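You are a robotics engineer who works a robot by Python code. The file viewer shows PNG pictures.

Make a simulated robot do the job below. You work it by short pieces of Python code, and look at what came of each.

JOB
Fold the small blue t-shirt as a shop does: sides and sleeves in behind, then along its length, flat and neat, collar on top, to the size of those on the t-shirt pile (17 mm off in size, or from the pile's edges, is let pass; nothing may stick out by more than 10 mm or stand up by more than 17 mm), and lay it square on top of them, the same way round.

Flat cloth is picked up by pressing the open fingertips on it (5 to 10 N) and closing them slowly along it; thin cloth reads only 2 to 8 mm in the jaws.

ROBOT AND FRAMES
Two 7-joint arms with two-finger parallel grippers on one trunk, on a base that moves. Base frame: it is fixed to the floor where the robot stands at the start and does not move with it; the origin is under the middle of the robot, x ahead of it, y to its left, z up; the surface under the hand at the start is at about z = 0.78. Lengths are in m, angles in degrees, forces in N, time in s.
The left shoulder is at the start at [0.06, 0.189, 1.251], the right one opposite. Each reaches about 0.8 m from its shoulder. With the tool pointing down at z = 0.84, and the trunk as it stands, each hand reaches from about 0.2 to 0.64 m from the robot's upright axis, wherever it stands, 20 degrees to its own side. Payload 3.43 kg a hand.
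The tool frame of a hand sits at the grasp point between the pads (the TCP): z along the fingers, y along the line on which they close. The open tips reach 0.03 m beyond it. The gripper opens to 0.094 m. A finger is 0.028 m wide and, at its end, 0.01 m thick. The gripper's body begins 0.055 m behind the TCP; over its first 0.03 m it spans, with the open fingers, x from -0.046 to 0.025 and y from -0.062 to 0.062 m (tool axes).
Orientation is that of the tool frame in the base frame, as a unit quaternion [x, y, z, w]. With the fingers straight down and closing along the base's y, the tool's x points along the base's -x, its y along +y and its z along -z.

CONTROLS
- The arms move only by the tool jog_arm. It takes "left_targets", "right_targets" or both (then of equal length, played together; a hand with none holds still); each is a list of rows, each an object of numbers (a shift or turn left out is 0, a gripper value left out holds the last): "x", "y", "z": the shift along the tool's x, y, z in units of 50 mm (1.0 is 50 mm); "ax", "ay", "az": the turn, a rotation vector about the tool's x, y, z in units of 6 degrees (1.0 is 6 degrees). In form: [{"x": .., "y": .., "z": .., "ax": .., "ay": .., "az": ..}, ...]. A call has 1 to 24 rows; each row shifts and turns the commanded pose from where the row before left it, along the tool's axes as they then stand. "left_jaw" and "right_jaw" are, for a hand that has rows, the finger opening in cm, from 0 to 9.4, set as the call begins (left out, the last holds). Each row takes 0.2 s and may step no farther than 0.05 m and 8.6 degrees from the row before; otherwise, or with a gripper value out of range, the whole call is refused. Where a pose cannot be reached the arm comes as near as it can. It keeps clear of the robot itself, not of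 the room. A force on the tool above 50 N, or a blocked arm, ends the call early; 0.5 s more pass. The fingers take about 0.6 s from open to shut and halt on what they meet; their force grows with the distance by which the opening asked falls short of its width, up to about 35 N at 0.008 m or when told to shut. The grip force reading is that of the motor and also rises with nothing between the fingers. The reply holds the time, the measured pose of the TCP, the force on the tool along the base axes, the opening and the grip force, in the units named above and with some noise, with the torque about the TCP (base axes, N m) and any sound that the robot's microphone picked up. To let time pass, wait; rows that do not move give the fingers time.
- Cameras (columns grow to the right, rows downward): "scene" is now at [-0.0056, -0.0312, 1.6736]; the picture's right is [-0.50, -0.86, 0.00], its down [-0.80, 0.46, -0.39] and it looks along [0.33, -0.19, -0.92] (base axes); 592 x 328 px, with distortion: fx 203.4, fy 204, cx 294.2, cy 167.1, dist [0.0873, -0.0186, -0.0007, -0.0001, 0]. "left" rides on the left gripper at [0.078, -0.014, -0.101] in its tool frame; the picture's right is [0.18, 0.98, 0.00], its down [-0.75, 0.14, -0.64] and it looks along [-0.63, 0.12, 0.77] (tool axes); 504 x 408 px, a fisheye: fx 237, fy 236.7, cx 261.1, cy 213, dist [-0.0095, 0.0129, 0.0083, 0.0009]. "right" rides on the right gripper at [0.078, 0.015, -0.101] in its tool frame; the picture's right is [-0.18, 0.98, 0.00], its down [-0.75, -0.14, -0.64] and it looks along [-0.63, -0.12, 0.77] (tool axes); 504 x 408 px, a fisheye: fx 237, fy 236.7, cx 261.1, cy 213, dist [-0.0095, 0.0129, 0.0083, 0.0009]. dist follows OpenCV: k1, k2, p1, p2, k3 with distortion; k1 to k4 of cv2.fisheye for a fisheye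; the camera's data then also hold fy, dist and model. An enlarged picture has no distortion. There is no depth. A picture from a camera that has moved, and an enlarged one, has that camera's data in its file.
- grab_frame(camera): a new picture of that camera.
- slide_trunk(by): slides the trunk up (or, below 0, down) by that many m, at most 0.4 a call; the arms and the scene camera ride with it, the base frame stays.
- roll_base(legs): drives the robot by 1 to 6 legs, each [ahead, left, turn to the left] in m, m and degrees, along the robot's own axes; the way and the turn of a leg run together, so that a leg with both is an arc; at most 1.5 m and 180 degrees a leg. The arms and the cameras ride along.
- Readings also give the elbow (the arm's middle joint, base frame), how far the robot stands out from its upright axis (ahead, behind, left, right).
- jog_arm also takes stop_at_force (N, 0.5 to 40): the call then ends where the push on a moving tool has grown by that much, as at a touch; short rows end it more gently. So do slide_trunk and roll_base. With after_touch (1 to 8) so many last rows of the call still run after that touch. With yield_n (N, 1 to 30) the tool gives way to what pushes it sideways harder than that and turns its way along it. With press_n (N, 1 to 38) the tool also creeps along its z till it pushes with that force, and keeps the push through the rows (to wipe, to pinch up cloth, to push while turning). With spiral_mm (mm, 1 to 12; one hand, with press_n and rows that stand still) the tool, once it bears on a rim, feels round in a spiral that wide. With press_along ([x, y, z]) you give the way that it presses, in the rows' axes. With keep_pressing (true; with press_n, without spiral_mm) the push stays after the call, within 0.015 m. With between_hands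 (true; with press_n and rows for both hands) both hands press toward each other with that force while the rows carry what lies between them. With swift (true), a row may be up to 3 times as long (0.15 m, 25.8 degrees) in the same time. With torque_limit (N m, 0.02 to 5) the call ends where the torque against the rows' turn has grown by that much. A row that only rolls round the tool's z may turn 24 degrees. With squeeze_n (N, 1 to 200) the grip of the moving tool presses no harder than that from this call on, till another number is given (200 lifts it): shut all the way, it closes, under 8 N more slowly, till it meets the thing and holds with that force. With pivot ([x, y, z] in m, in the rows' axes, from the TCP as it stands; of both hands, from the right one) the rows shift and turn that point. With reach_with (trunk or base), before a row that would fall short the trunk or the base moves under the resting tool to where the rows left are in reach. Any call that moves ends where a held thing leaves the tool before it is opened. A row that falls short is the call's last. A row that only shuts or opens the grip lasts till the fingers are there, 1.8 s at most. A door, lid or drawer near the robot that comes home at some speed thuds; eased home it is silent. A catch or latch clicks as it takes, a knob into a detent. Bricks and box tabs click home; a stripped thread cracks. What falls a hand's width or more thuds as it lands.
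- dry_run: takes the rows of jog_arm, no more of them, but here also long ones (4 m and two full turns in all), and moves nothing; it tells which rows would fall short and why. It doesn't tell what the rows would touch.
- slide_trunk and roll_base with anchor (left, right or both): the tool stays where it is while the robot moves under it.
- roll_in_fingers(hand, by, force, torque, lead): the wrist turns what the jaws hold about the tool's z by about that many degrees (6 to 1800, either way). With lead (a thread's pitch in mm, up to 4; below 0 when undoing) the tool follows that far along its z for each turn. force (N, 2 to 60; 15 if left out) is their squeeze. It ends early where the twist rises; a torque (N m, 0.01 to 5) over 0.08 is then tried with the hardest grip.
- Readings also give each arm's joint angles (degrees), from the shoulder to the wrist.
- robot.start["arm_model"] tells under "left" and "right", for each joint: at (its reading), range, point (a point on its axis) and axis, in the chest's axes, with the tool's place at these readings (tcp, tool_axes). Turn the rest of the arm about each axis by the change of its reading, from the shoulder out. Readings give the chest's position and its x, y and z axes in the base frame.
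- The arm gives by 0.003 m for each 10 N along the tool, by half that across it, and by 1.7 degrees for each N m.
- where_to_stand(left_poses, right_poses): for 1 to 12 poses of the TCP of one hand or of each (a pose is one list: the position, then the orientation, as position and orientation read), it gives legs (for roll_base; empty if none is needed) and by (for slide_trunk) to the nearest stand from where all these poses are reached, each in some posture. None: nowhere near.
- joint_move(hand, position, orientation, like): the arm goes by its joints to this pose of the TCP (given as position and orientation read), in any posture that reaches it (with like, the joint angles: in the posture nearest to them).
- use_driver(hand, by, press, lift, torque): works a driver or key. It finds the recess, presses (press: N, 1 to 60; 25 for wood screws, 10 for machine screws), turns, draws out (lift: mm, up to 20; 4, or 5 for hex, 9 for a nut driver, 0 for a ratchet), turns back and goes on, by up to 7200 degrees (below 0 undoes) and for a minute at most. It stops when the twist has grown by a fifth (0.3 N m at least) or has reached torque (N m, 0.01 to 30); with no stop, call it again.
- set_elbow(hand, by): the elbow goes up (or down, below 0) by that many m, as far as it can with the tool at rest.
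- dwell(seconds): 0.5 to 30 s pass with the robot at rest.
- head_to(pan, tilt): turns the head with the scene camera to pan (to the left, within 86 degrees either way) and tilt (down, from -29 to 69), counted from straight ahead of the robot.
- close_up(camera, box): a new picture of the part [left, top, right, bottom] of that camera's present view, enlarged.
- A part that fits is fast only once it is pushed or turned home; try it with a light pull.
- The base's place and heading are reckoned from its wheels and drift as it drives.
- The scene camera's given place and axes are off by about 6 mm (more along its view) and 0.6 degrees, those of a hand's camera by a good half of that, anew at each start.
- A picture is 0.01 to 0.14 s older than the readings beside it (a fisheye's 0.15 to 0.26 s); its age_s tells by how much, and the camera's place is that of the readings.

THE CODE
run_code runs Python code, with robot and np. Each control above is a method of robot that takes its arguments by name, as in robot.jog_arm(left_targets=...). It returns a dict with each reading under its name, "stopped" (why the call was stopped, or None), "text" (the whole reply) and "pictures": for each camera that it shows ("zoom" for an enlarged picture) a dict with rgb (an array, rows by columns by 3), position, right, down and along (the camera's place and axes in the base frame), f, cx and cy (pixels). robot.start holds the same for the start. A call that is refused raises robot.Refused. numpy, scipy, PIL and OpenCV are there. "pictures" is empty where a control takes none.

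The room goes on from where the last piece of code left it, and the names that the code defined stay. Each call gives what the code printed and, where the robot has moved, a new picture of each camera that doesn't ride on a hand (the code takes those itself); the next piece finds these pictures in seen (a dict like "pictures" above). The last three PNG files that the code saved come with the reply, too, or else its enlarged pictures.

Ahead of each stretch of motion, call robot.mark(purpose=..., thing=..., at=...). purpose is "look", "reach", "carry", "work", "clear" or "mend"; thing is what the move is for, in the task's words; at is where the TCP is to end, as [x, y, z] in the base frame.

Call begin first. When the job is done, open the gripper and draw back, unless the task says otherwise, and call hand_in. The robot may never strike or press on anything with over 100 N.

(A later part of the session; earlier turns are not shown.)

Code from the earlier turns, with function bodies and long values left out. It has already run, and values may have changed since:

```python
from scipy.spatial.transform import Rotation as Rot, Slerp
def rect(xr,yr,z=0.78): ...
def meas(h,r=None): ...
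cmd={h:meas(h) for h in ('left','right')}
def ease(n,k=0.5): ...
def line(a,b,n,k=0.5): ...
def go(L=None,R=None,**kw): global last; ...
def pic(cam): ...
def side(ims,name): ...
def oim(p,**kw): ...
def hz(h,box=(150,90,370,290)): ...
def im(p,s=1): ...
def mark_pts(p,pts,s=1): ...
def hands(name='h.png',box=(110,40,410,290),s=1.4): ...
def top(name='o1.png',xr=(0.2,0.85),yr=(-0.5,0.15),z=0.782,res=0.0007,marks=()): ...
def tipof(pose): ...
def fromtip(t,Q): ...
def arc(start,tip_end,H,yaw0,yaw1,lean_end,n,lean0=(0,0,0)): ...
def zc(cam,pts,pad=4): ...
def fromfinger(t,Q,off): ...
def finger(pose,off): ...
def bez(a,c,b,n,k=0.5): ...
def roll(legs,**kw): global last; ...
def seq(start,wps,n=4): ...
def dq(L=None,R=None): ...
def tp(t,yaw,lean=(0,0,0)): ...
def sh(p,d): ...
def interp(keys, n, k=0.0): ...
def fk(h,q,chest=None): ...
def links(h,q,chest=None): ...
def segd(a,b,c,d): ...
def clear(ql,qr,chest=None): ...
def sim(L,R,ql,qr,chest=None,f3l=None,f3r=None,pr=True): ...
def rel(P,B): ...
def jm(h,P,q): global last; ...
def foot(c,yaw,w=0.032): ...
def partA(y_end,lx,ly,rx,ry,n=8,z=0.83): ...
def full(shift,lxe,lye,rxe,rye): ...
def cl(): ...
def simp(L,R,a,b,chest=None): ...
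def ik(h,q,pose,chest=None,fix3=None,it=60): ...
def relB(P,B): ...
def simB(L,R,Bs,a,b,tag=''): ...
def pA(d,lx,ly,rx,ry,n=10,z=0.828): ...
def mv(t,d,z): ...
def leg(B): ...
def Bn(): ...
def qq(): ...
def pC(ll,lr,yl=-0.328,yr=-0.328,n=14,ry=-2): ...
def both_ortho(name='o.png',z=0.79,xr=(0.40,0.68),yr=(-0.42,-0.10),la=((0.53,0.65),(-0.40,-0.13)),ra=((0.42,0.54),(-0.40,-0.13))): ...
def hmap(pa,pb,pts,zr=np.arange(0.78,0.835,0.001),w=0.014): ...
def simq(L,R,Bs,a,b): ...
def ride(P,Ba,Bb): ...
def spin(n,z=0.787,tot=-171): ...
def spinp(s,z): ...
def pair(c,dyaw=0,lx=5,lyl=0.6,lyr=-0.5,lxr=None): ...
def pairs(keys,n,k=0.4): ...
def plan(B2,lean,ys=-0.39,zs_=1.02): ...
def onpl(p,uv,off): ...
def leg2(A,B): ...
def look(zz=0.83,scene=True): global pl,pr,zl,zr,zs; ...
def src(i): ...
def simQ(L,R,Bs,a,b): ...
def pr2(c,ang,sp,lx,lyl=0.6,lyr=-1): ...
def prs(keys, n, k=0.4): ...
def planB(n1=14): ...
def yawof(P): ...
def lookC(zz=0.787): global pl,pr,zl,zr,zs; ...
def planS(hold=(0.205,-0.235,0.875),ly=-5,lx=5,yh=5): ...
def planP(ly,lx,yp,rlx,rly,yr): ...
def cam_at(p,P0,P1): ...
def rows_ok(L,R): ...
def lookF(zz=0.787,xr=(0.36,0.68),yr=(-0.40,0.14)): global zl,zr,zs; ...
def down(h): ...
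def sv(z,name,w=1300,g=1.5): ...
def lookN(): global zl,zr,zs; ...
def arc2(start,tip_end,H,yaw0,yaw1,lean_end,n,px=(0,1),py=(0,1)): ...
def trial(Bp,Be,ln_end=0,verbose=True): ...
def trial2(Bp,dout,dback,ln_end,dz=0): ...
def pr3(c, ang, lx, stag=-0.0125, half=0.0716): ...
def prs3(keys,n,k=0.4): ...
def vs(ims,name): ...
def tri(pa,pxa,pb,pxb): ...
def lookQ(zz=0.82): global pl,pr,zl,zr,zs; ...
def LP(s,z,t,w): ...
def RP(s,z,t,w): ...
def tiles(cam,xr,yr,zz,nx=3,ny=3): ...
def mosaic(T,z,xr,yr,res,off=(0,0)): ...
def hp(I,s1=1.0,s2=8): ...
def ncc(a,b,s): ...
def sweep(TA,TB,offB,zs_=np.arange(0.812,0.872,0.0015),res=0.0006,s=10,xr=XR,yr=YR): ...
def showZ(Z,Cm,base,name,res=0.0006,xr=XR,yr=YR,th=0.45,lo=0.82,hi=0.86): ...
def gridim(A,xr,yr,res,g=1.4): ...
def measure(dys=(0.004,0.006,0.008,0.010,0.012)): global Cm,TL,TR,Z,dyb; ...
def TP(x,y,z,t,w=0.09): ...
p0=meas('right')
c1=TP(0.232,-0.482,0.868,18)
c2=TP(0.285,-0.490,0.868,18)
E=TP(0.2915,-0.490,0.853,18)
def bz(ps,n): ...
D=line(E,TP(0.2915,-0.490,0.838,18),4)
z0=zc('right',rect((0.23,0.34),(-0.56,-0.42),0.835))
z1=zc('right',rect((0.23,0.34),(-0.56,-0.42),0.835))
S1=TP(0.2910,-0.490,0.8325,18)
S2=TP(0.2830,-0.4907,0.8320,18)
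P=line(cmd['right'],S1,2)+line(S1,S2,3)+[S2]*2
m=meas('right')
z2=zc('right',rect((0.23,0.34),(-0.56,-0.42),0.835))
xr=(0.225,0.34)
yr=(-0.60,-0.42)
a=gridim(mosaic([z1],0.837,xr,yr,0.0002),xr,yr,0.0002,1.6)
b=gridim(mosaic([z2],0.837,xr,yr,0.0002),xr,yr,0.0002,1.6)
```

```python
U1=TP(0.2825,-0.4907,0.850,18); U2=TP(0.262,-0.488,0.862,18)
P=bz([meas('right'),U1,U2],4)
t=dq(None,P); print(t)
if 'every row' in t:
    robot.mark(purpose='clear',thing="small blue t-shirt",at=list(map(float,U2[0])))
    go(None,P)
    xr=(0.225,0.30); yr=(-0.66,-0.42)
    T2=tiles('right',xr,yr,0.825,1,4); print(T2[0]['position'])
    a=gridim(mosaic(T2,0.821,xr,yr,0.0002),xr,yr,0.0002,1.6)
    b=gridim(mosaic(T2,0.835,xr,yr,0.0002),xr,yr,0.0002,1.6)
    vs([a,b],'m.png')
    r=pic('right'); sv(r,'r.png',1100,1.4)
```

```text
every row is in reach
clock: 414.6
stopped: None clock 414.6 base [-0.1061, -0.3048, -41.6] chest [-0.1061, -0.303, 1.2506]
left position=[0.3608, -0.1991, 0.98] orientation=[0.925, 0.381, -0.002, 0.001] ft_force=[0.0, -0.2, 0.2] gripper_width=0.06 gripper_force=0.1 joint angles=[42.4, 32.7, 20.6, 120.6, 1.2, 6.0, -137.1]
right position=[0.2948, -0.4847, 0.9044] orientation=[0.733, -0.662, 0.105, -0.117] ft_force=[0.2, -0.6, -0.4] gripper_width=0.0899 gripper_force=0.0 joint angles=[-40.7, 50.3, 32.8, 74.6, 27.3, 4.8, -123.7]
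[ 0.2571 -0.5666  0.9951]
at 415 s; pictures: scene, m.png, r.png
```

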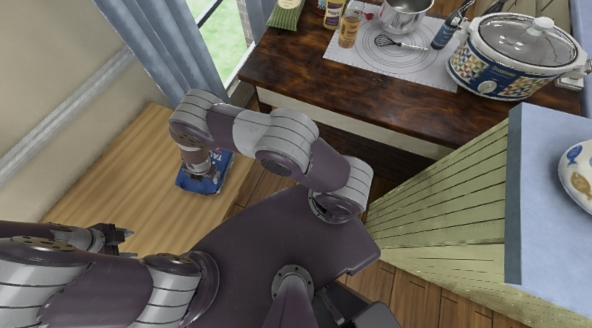

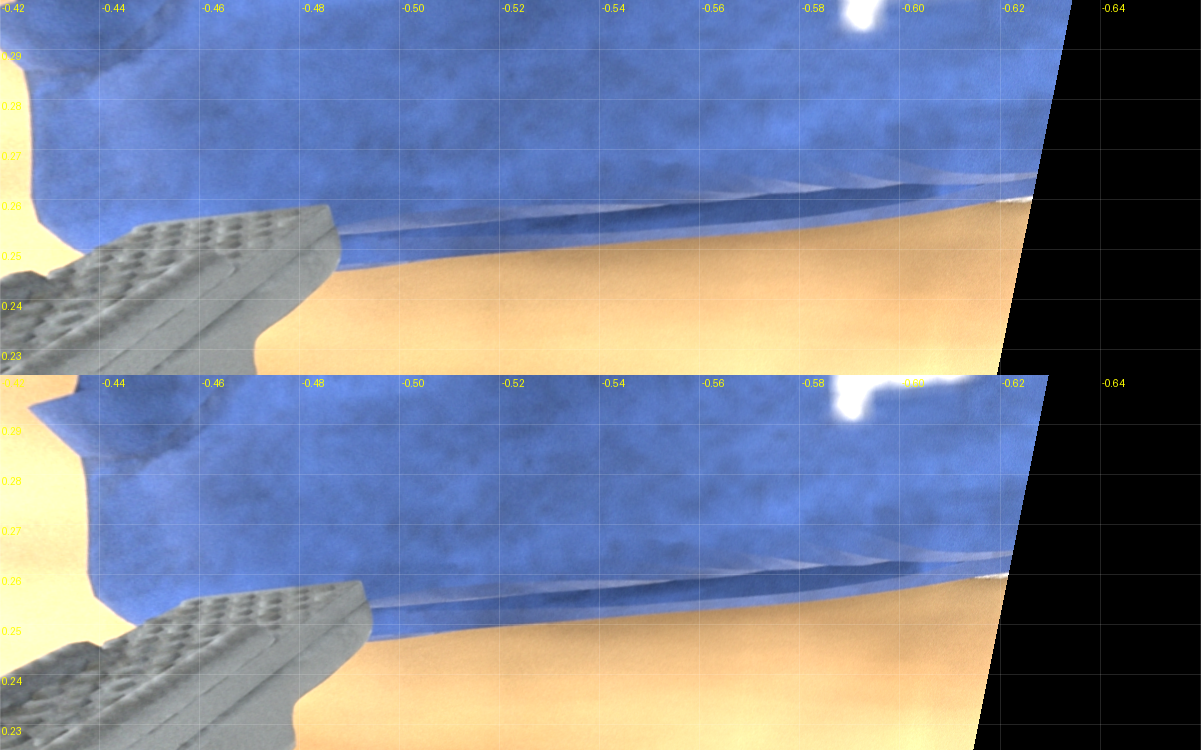

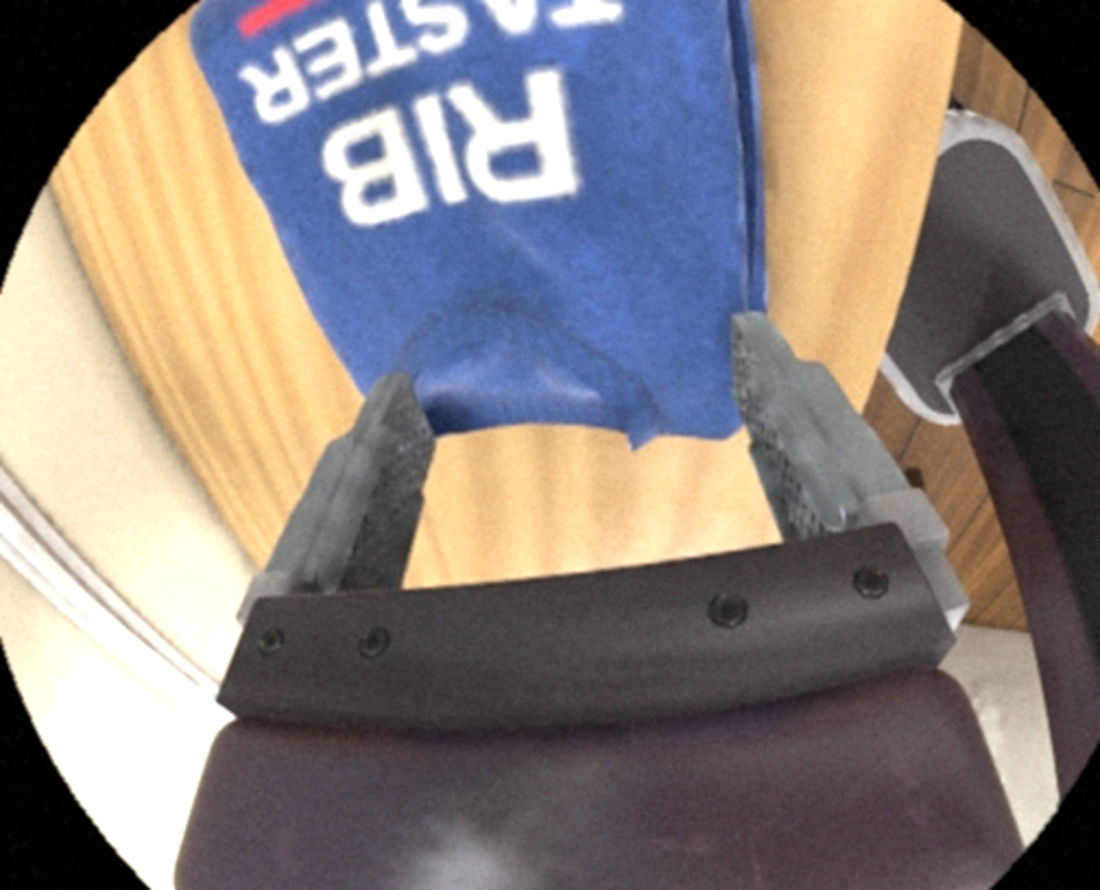

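```python
V=tp([0.432,-0.455,0.895],95.4)
P=line(cmd['right'],V,7)
t=dq(None,P); print(t)
if 'every row' in t:
    robot.mark(purpose='look',thing="small blue t-shirt: far edge",at=list(map(float,V[0])))
    go(None,P)
    xr=(0.385,0.46); yr=(-0.66,-0.41)
    T3=tiles('right',xr,yr,0.825,1,4); print(T3[0]['position'])
    a=gridim(mosaic(T3,0.821,xr,yr,0.0002),xr,yr,0.0002,1.6)
    b=gridim(mosaic(T3,0.835,xr,yr,0.0002),xr,yr,0.0002,1.6)
    vs([a,b],'m.png')
    r=pic('right'); sv(r,'r.png',1100,1.4)
```

```text
right hand would fall short: row 6, 7 (row 6: joint 6 at its end (1 is at the shoulder); short by 0.02 m and 3.0 degrees; no clear posture reaches the last pose from here; it does with the base 0.071 m ahead and 0.071 to the left; it does with the tool turned by [3.0, -30.0, 0.0] degrees about the base axes; with reach_with the robot looks for a place from which the rows are in reach)
at 415 s; pictures: scene
```

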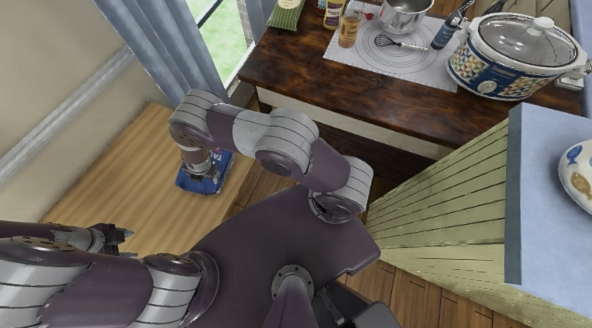

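```python
xr=(0.385,0.46); yr=(-0.66,-0.41)
zl=zc('left',rect((0.38,0.46),(-0.65,-0.42),0.825)); print(zl['position'],zl['f'],zl['rgb'].shape)
sv(zl,'l.png',1000,1.4)
a=gridim(mosaic([zl],0.821,xr,yr,0.0002),xr,yr,0.0002,1.5)
b=gridim(mosaic([zl],0.835,xr,yr,0.0002),xr,yr,0.0002,1.5)
vs([a,b],'m.png')
```

```text
[ 0.4062 -0.1342  1.0803] 1114.6 (504, 504, 3)
at 415 s; pictures: l.png, m.png
```

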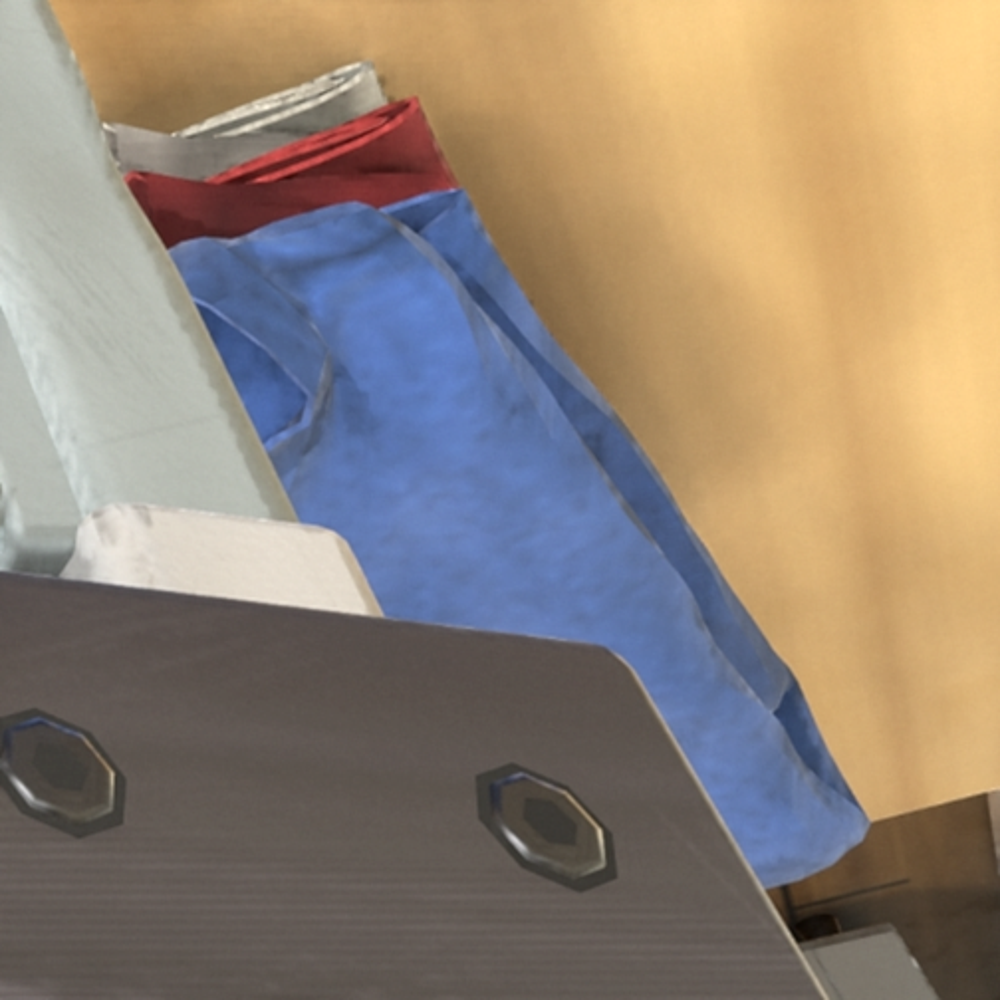

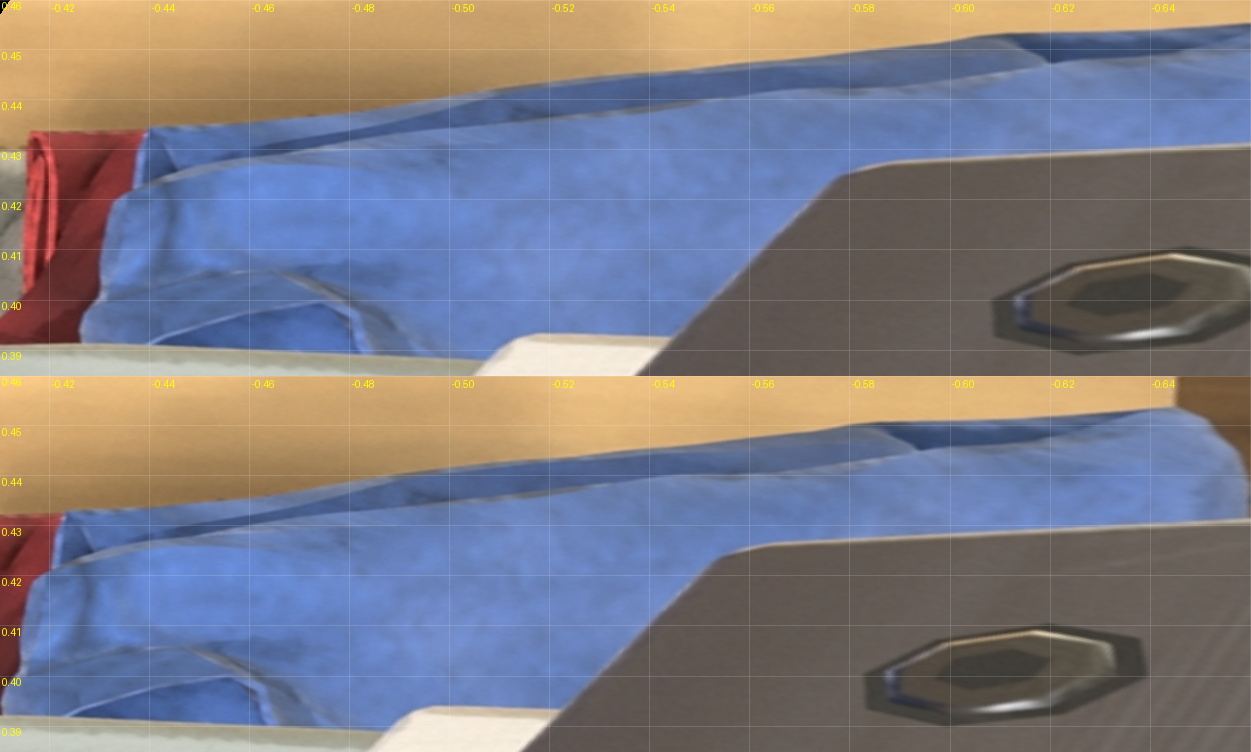

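```python
cands=[(np.array([0.18,-0.58,1.01]),cmd['right'][1]),(np.array([0.19,-0.55,1.01]),cmd['right'][1]),(np.array([0.20,-0.52,1.02]),cmd['right'][1])]
for V in cands:
    mid=(cmd['right'][0]+np.array([-0.02,-0.01,0.07]),V[1])
    P=bz([cmd['right'],mid,V],7)
    t=dq(None,P); print(V[0],t)
    if 'every row' in t:
        robot.mark(purpose='clear',thing="small blue t-shirt on the pile",at=list(map(float,V[0])))
        go(None,P); break
z=zc('scene',rect((0.21,0.48),(-0.68,-0.39),0.82)); sv(z,'s.png',1200,1.3)
z=zc('right',rect((0.23,0.46),(-0.66,-0.41),0.82)); sv(z,'r.png',1100,1.4)
```

```text
[ 0.18 -0.58  1.01] every row is in reach
clock: 416.4
stopped: None clock 416.4 base [-0.1061, -0.3048, -41.6] chest [-0.107, -0.3034, 1.2512]
left position=[0.3607, -0.1992, 0.98] orientation=[0.925, 0.381, -0.002, 0.001] ft_force=[-0.1, -0.6, 0.5] gripper_width=0.06 gripper_force=0.1 joint angles=[42.4, 34.6, 17.8, 122.1, 1.4, 5.6, -137.4]
right position=[0.1797, -0.5806, 1.0104] orientation=[0.733, -0.662, 0.106, -0.117] ft_force=[-0.3, -0.3, -0.1] gripper_width=0.0899 gripper_force=0.2 joint angles=[-23.0, 5.0, 63.6, 86.1, 40.7, 11.5, -153.5]
at 416 s; pictures: scene, s.png, r.png
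```

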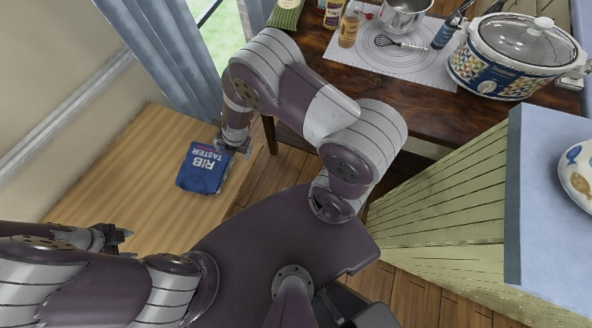

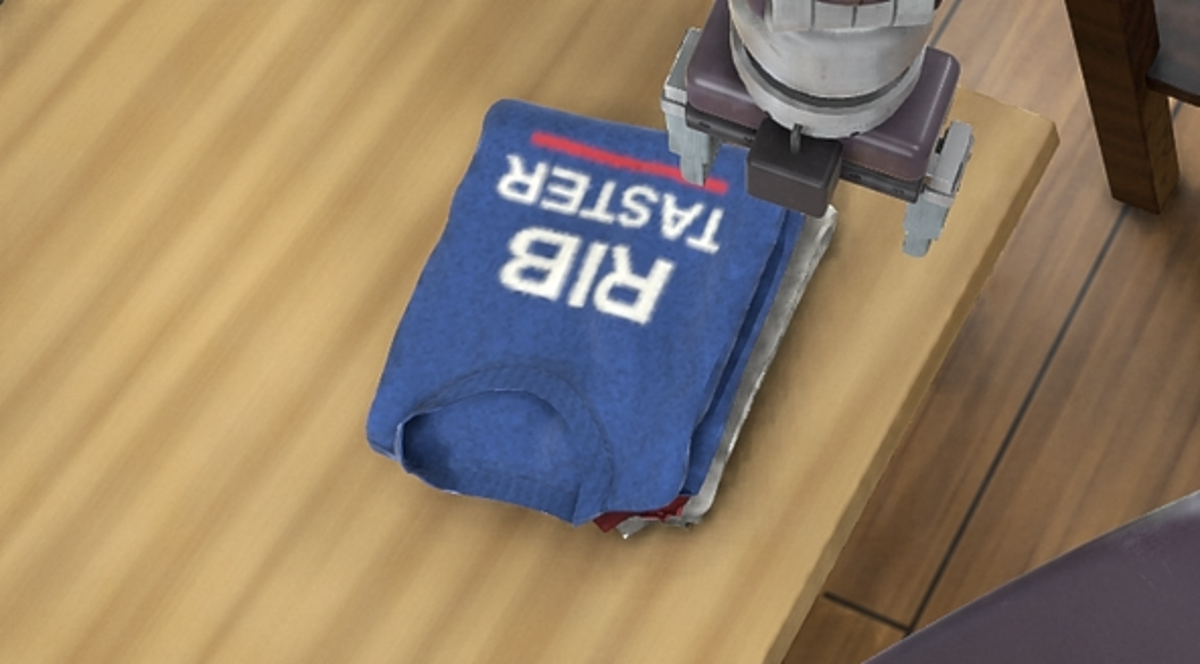

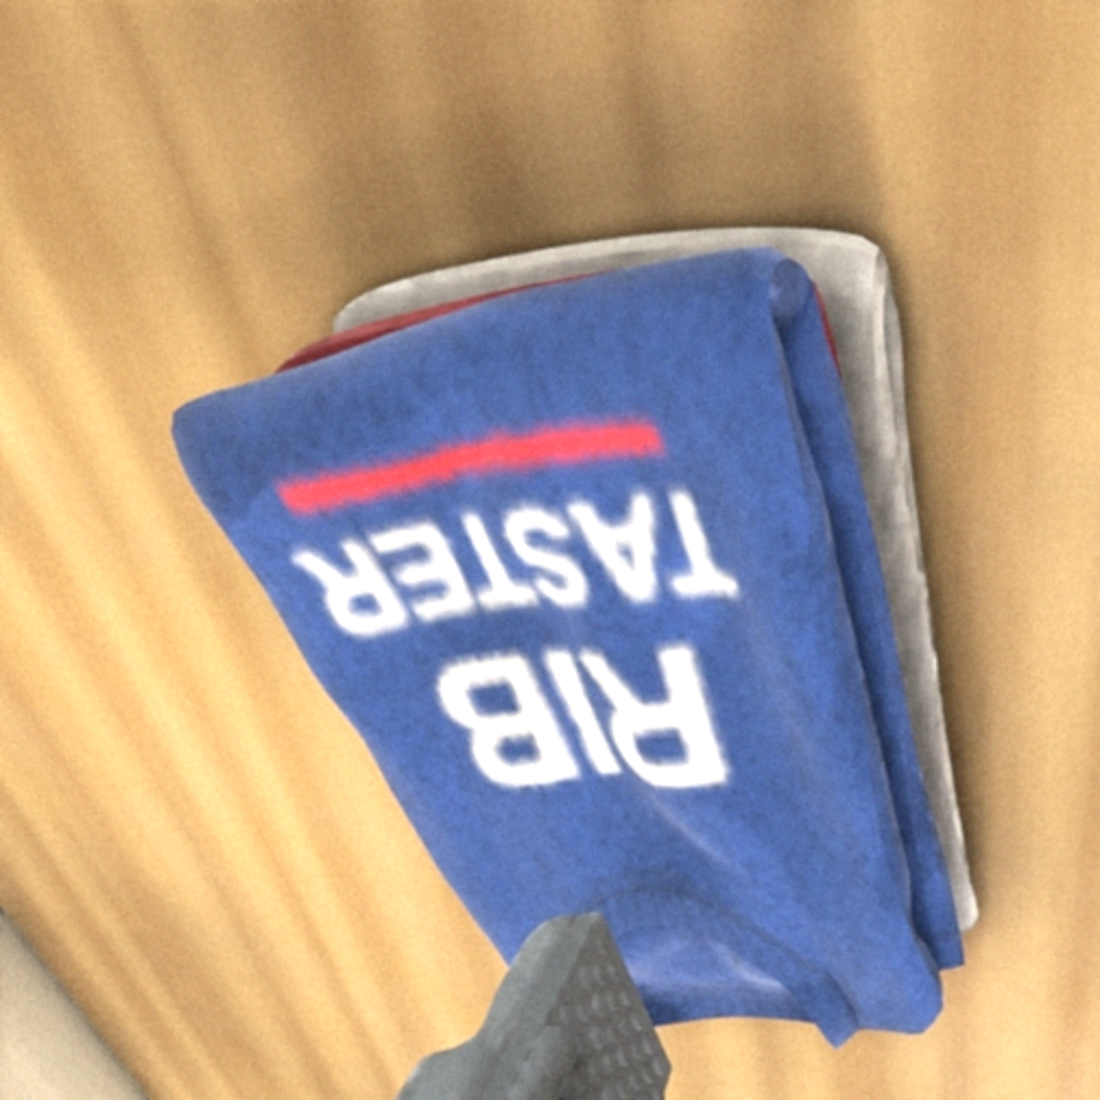

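```python
xr=(0.22,0.48); yr=(-0.68,-0.39)
zs=zc('scene',rect((0.21,0.48),(-0.68,-0.39),0.82))
zr=zc('right',rect((0.23,0.46),(-0.66,-0.41),0.82))
a=gridim(mosaic([zs],0.838,xr,yr,0.0004),xr,yr,0.0004,1.4)
b=gridim(mosaic([zr],0.838,xr,yr,0.0004),xr,yr,0.0004,1.4)
side([a,b],'m.png')
```

```text
at 416 s; pictures: m.png
```

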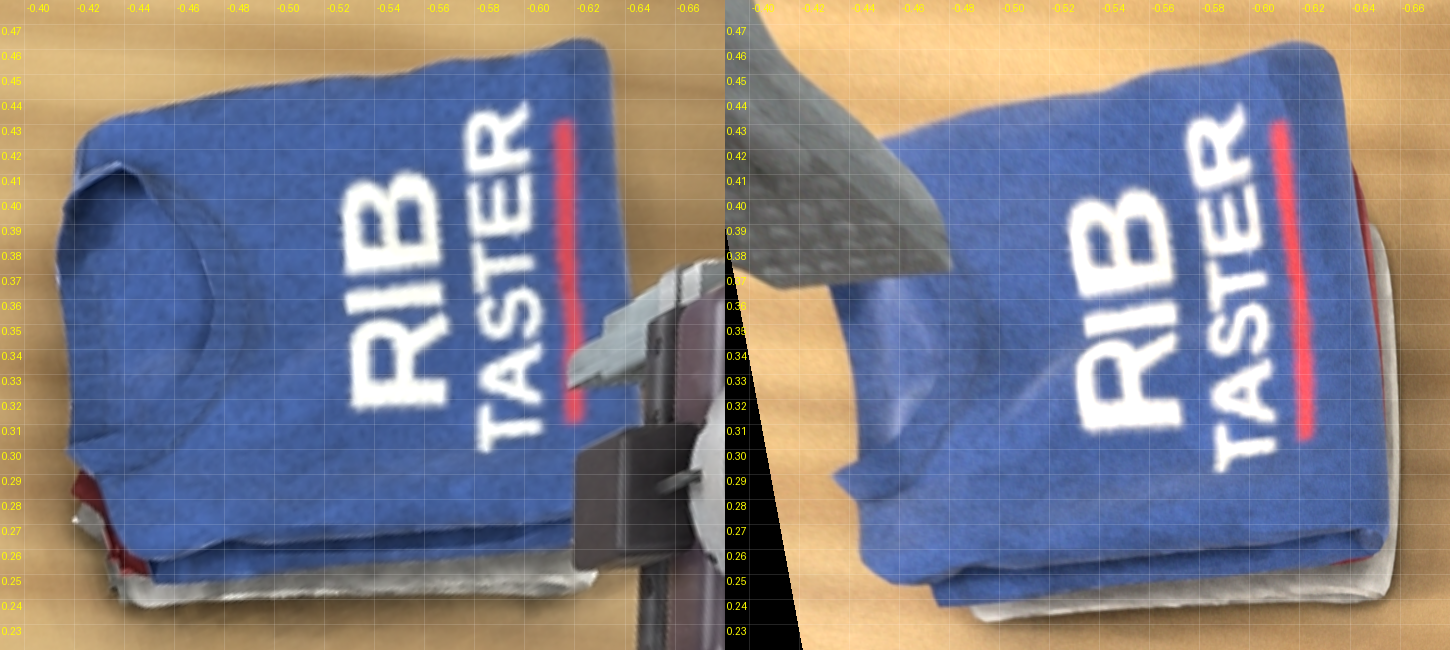

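Request:
hand_in()

```text
Handed in.
```

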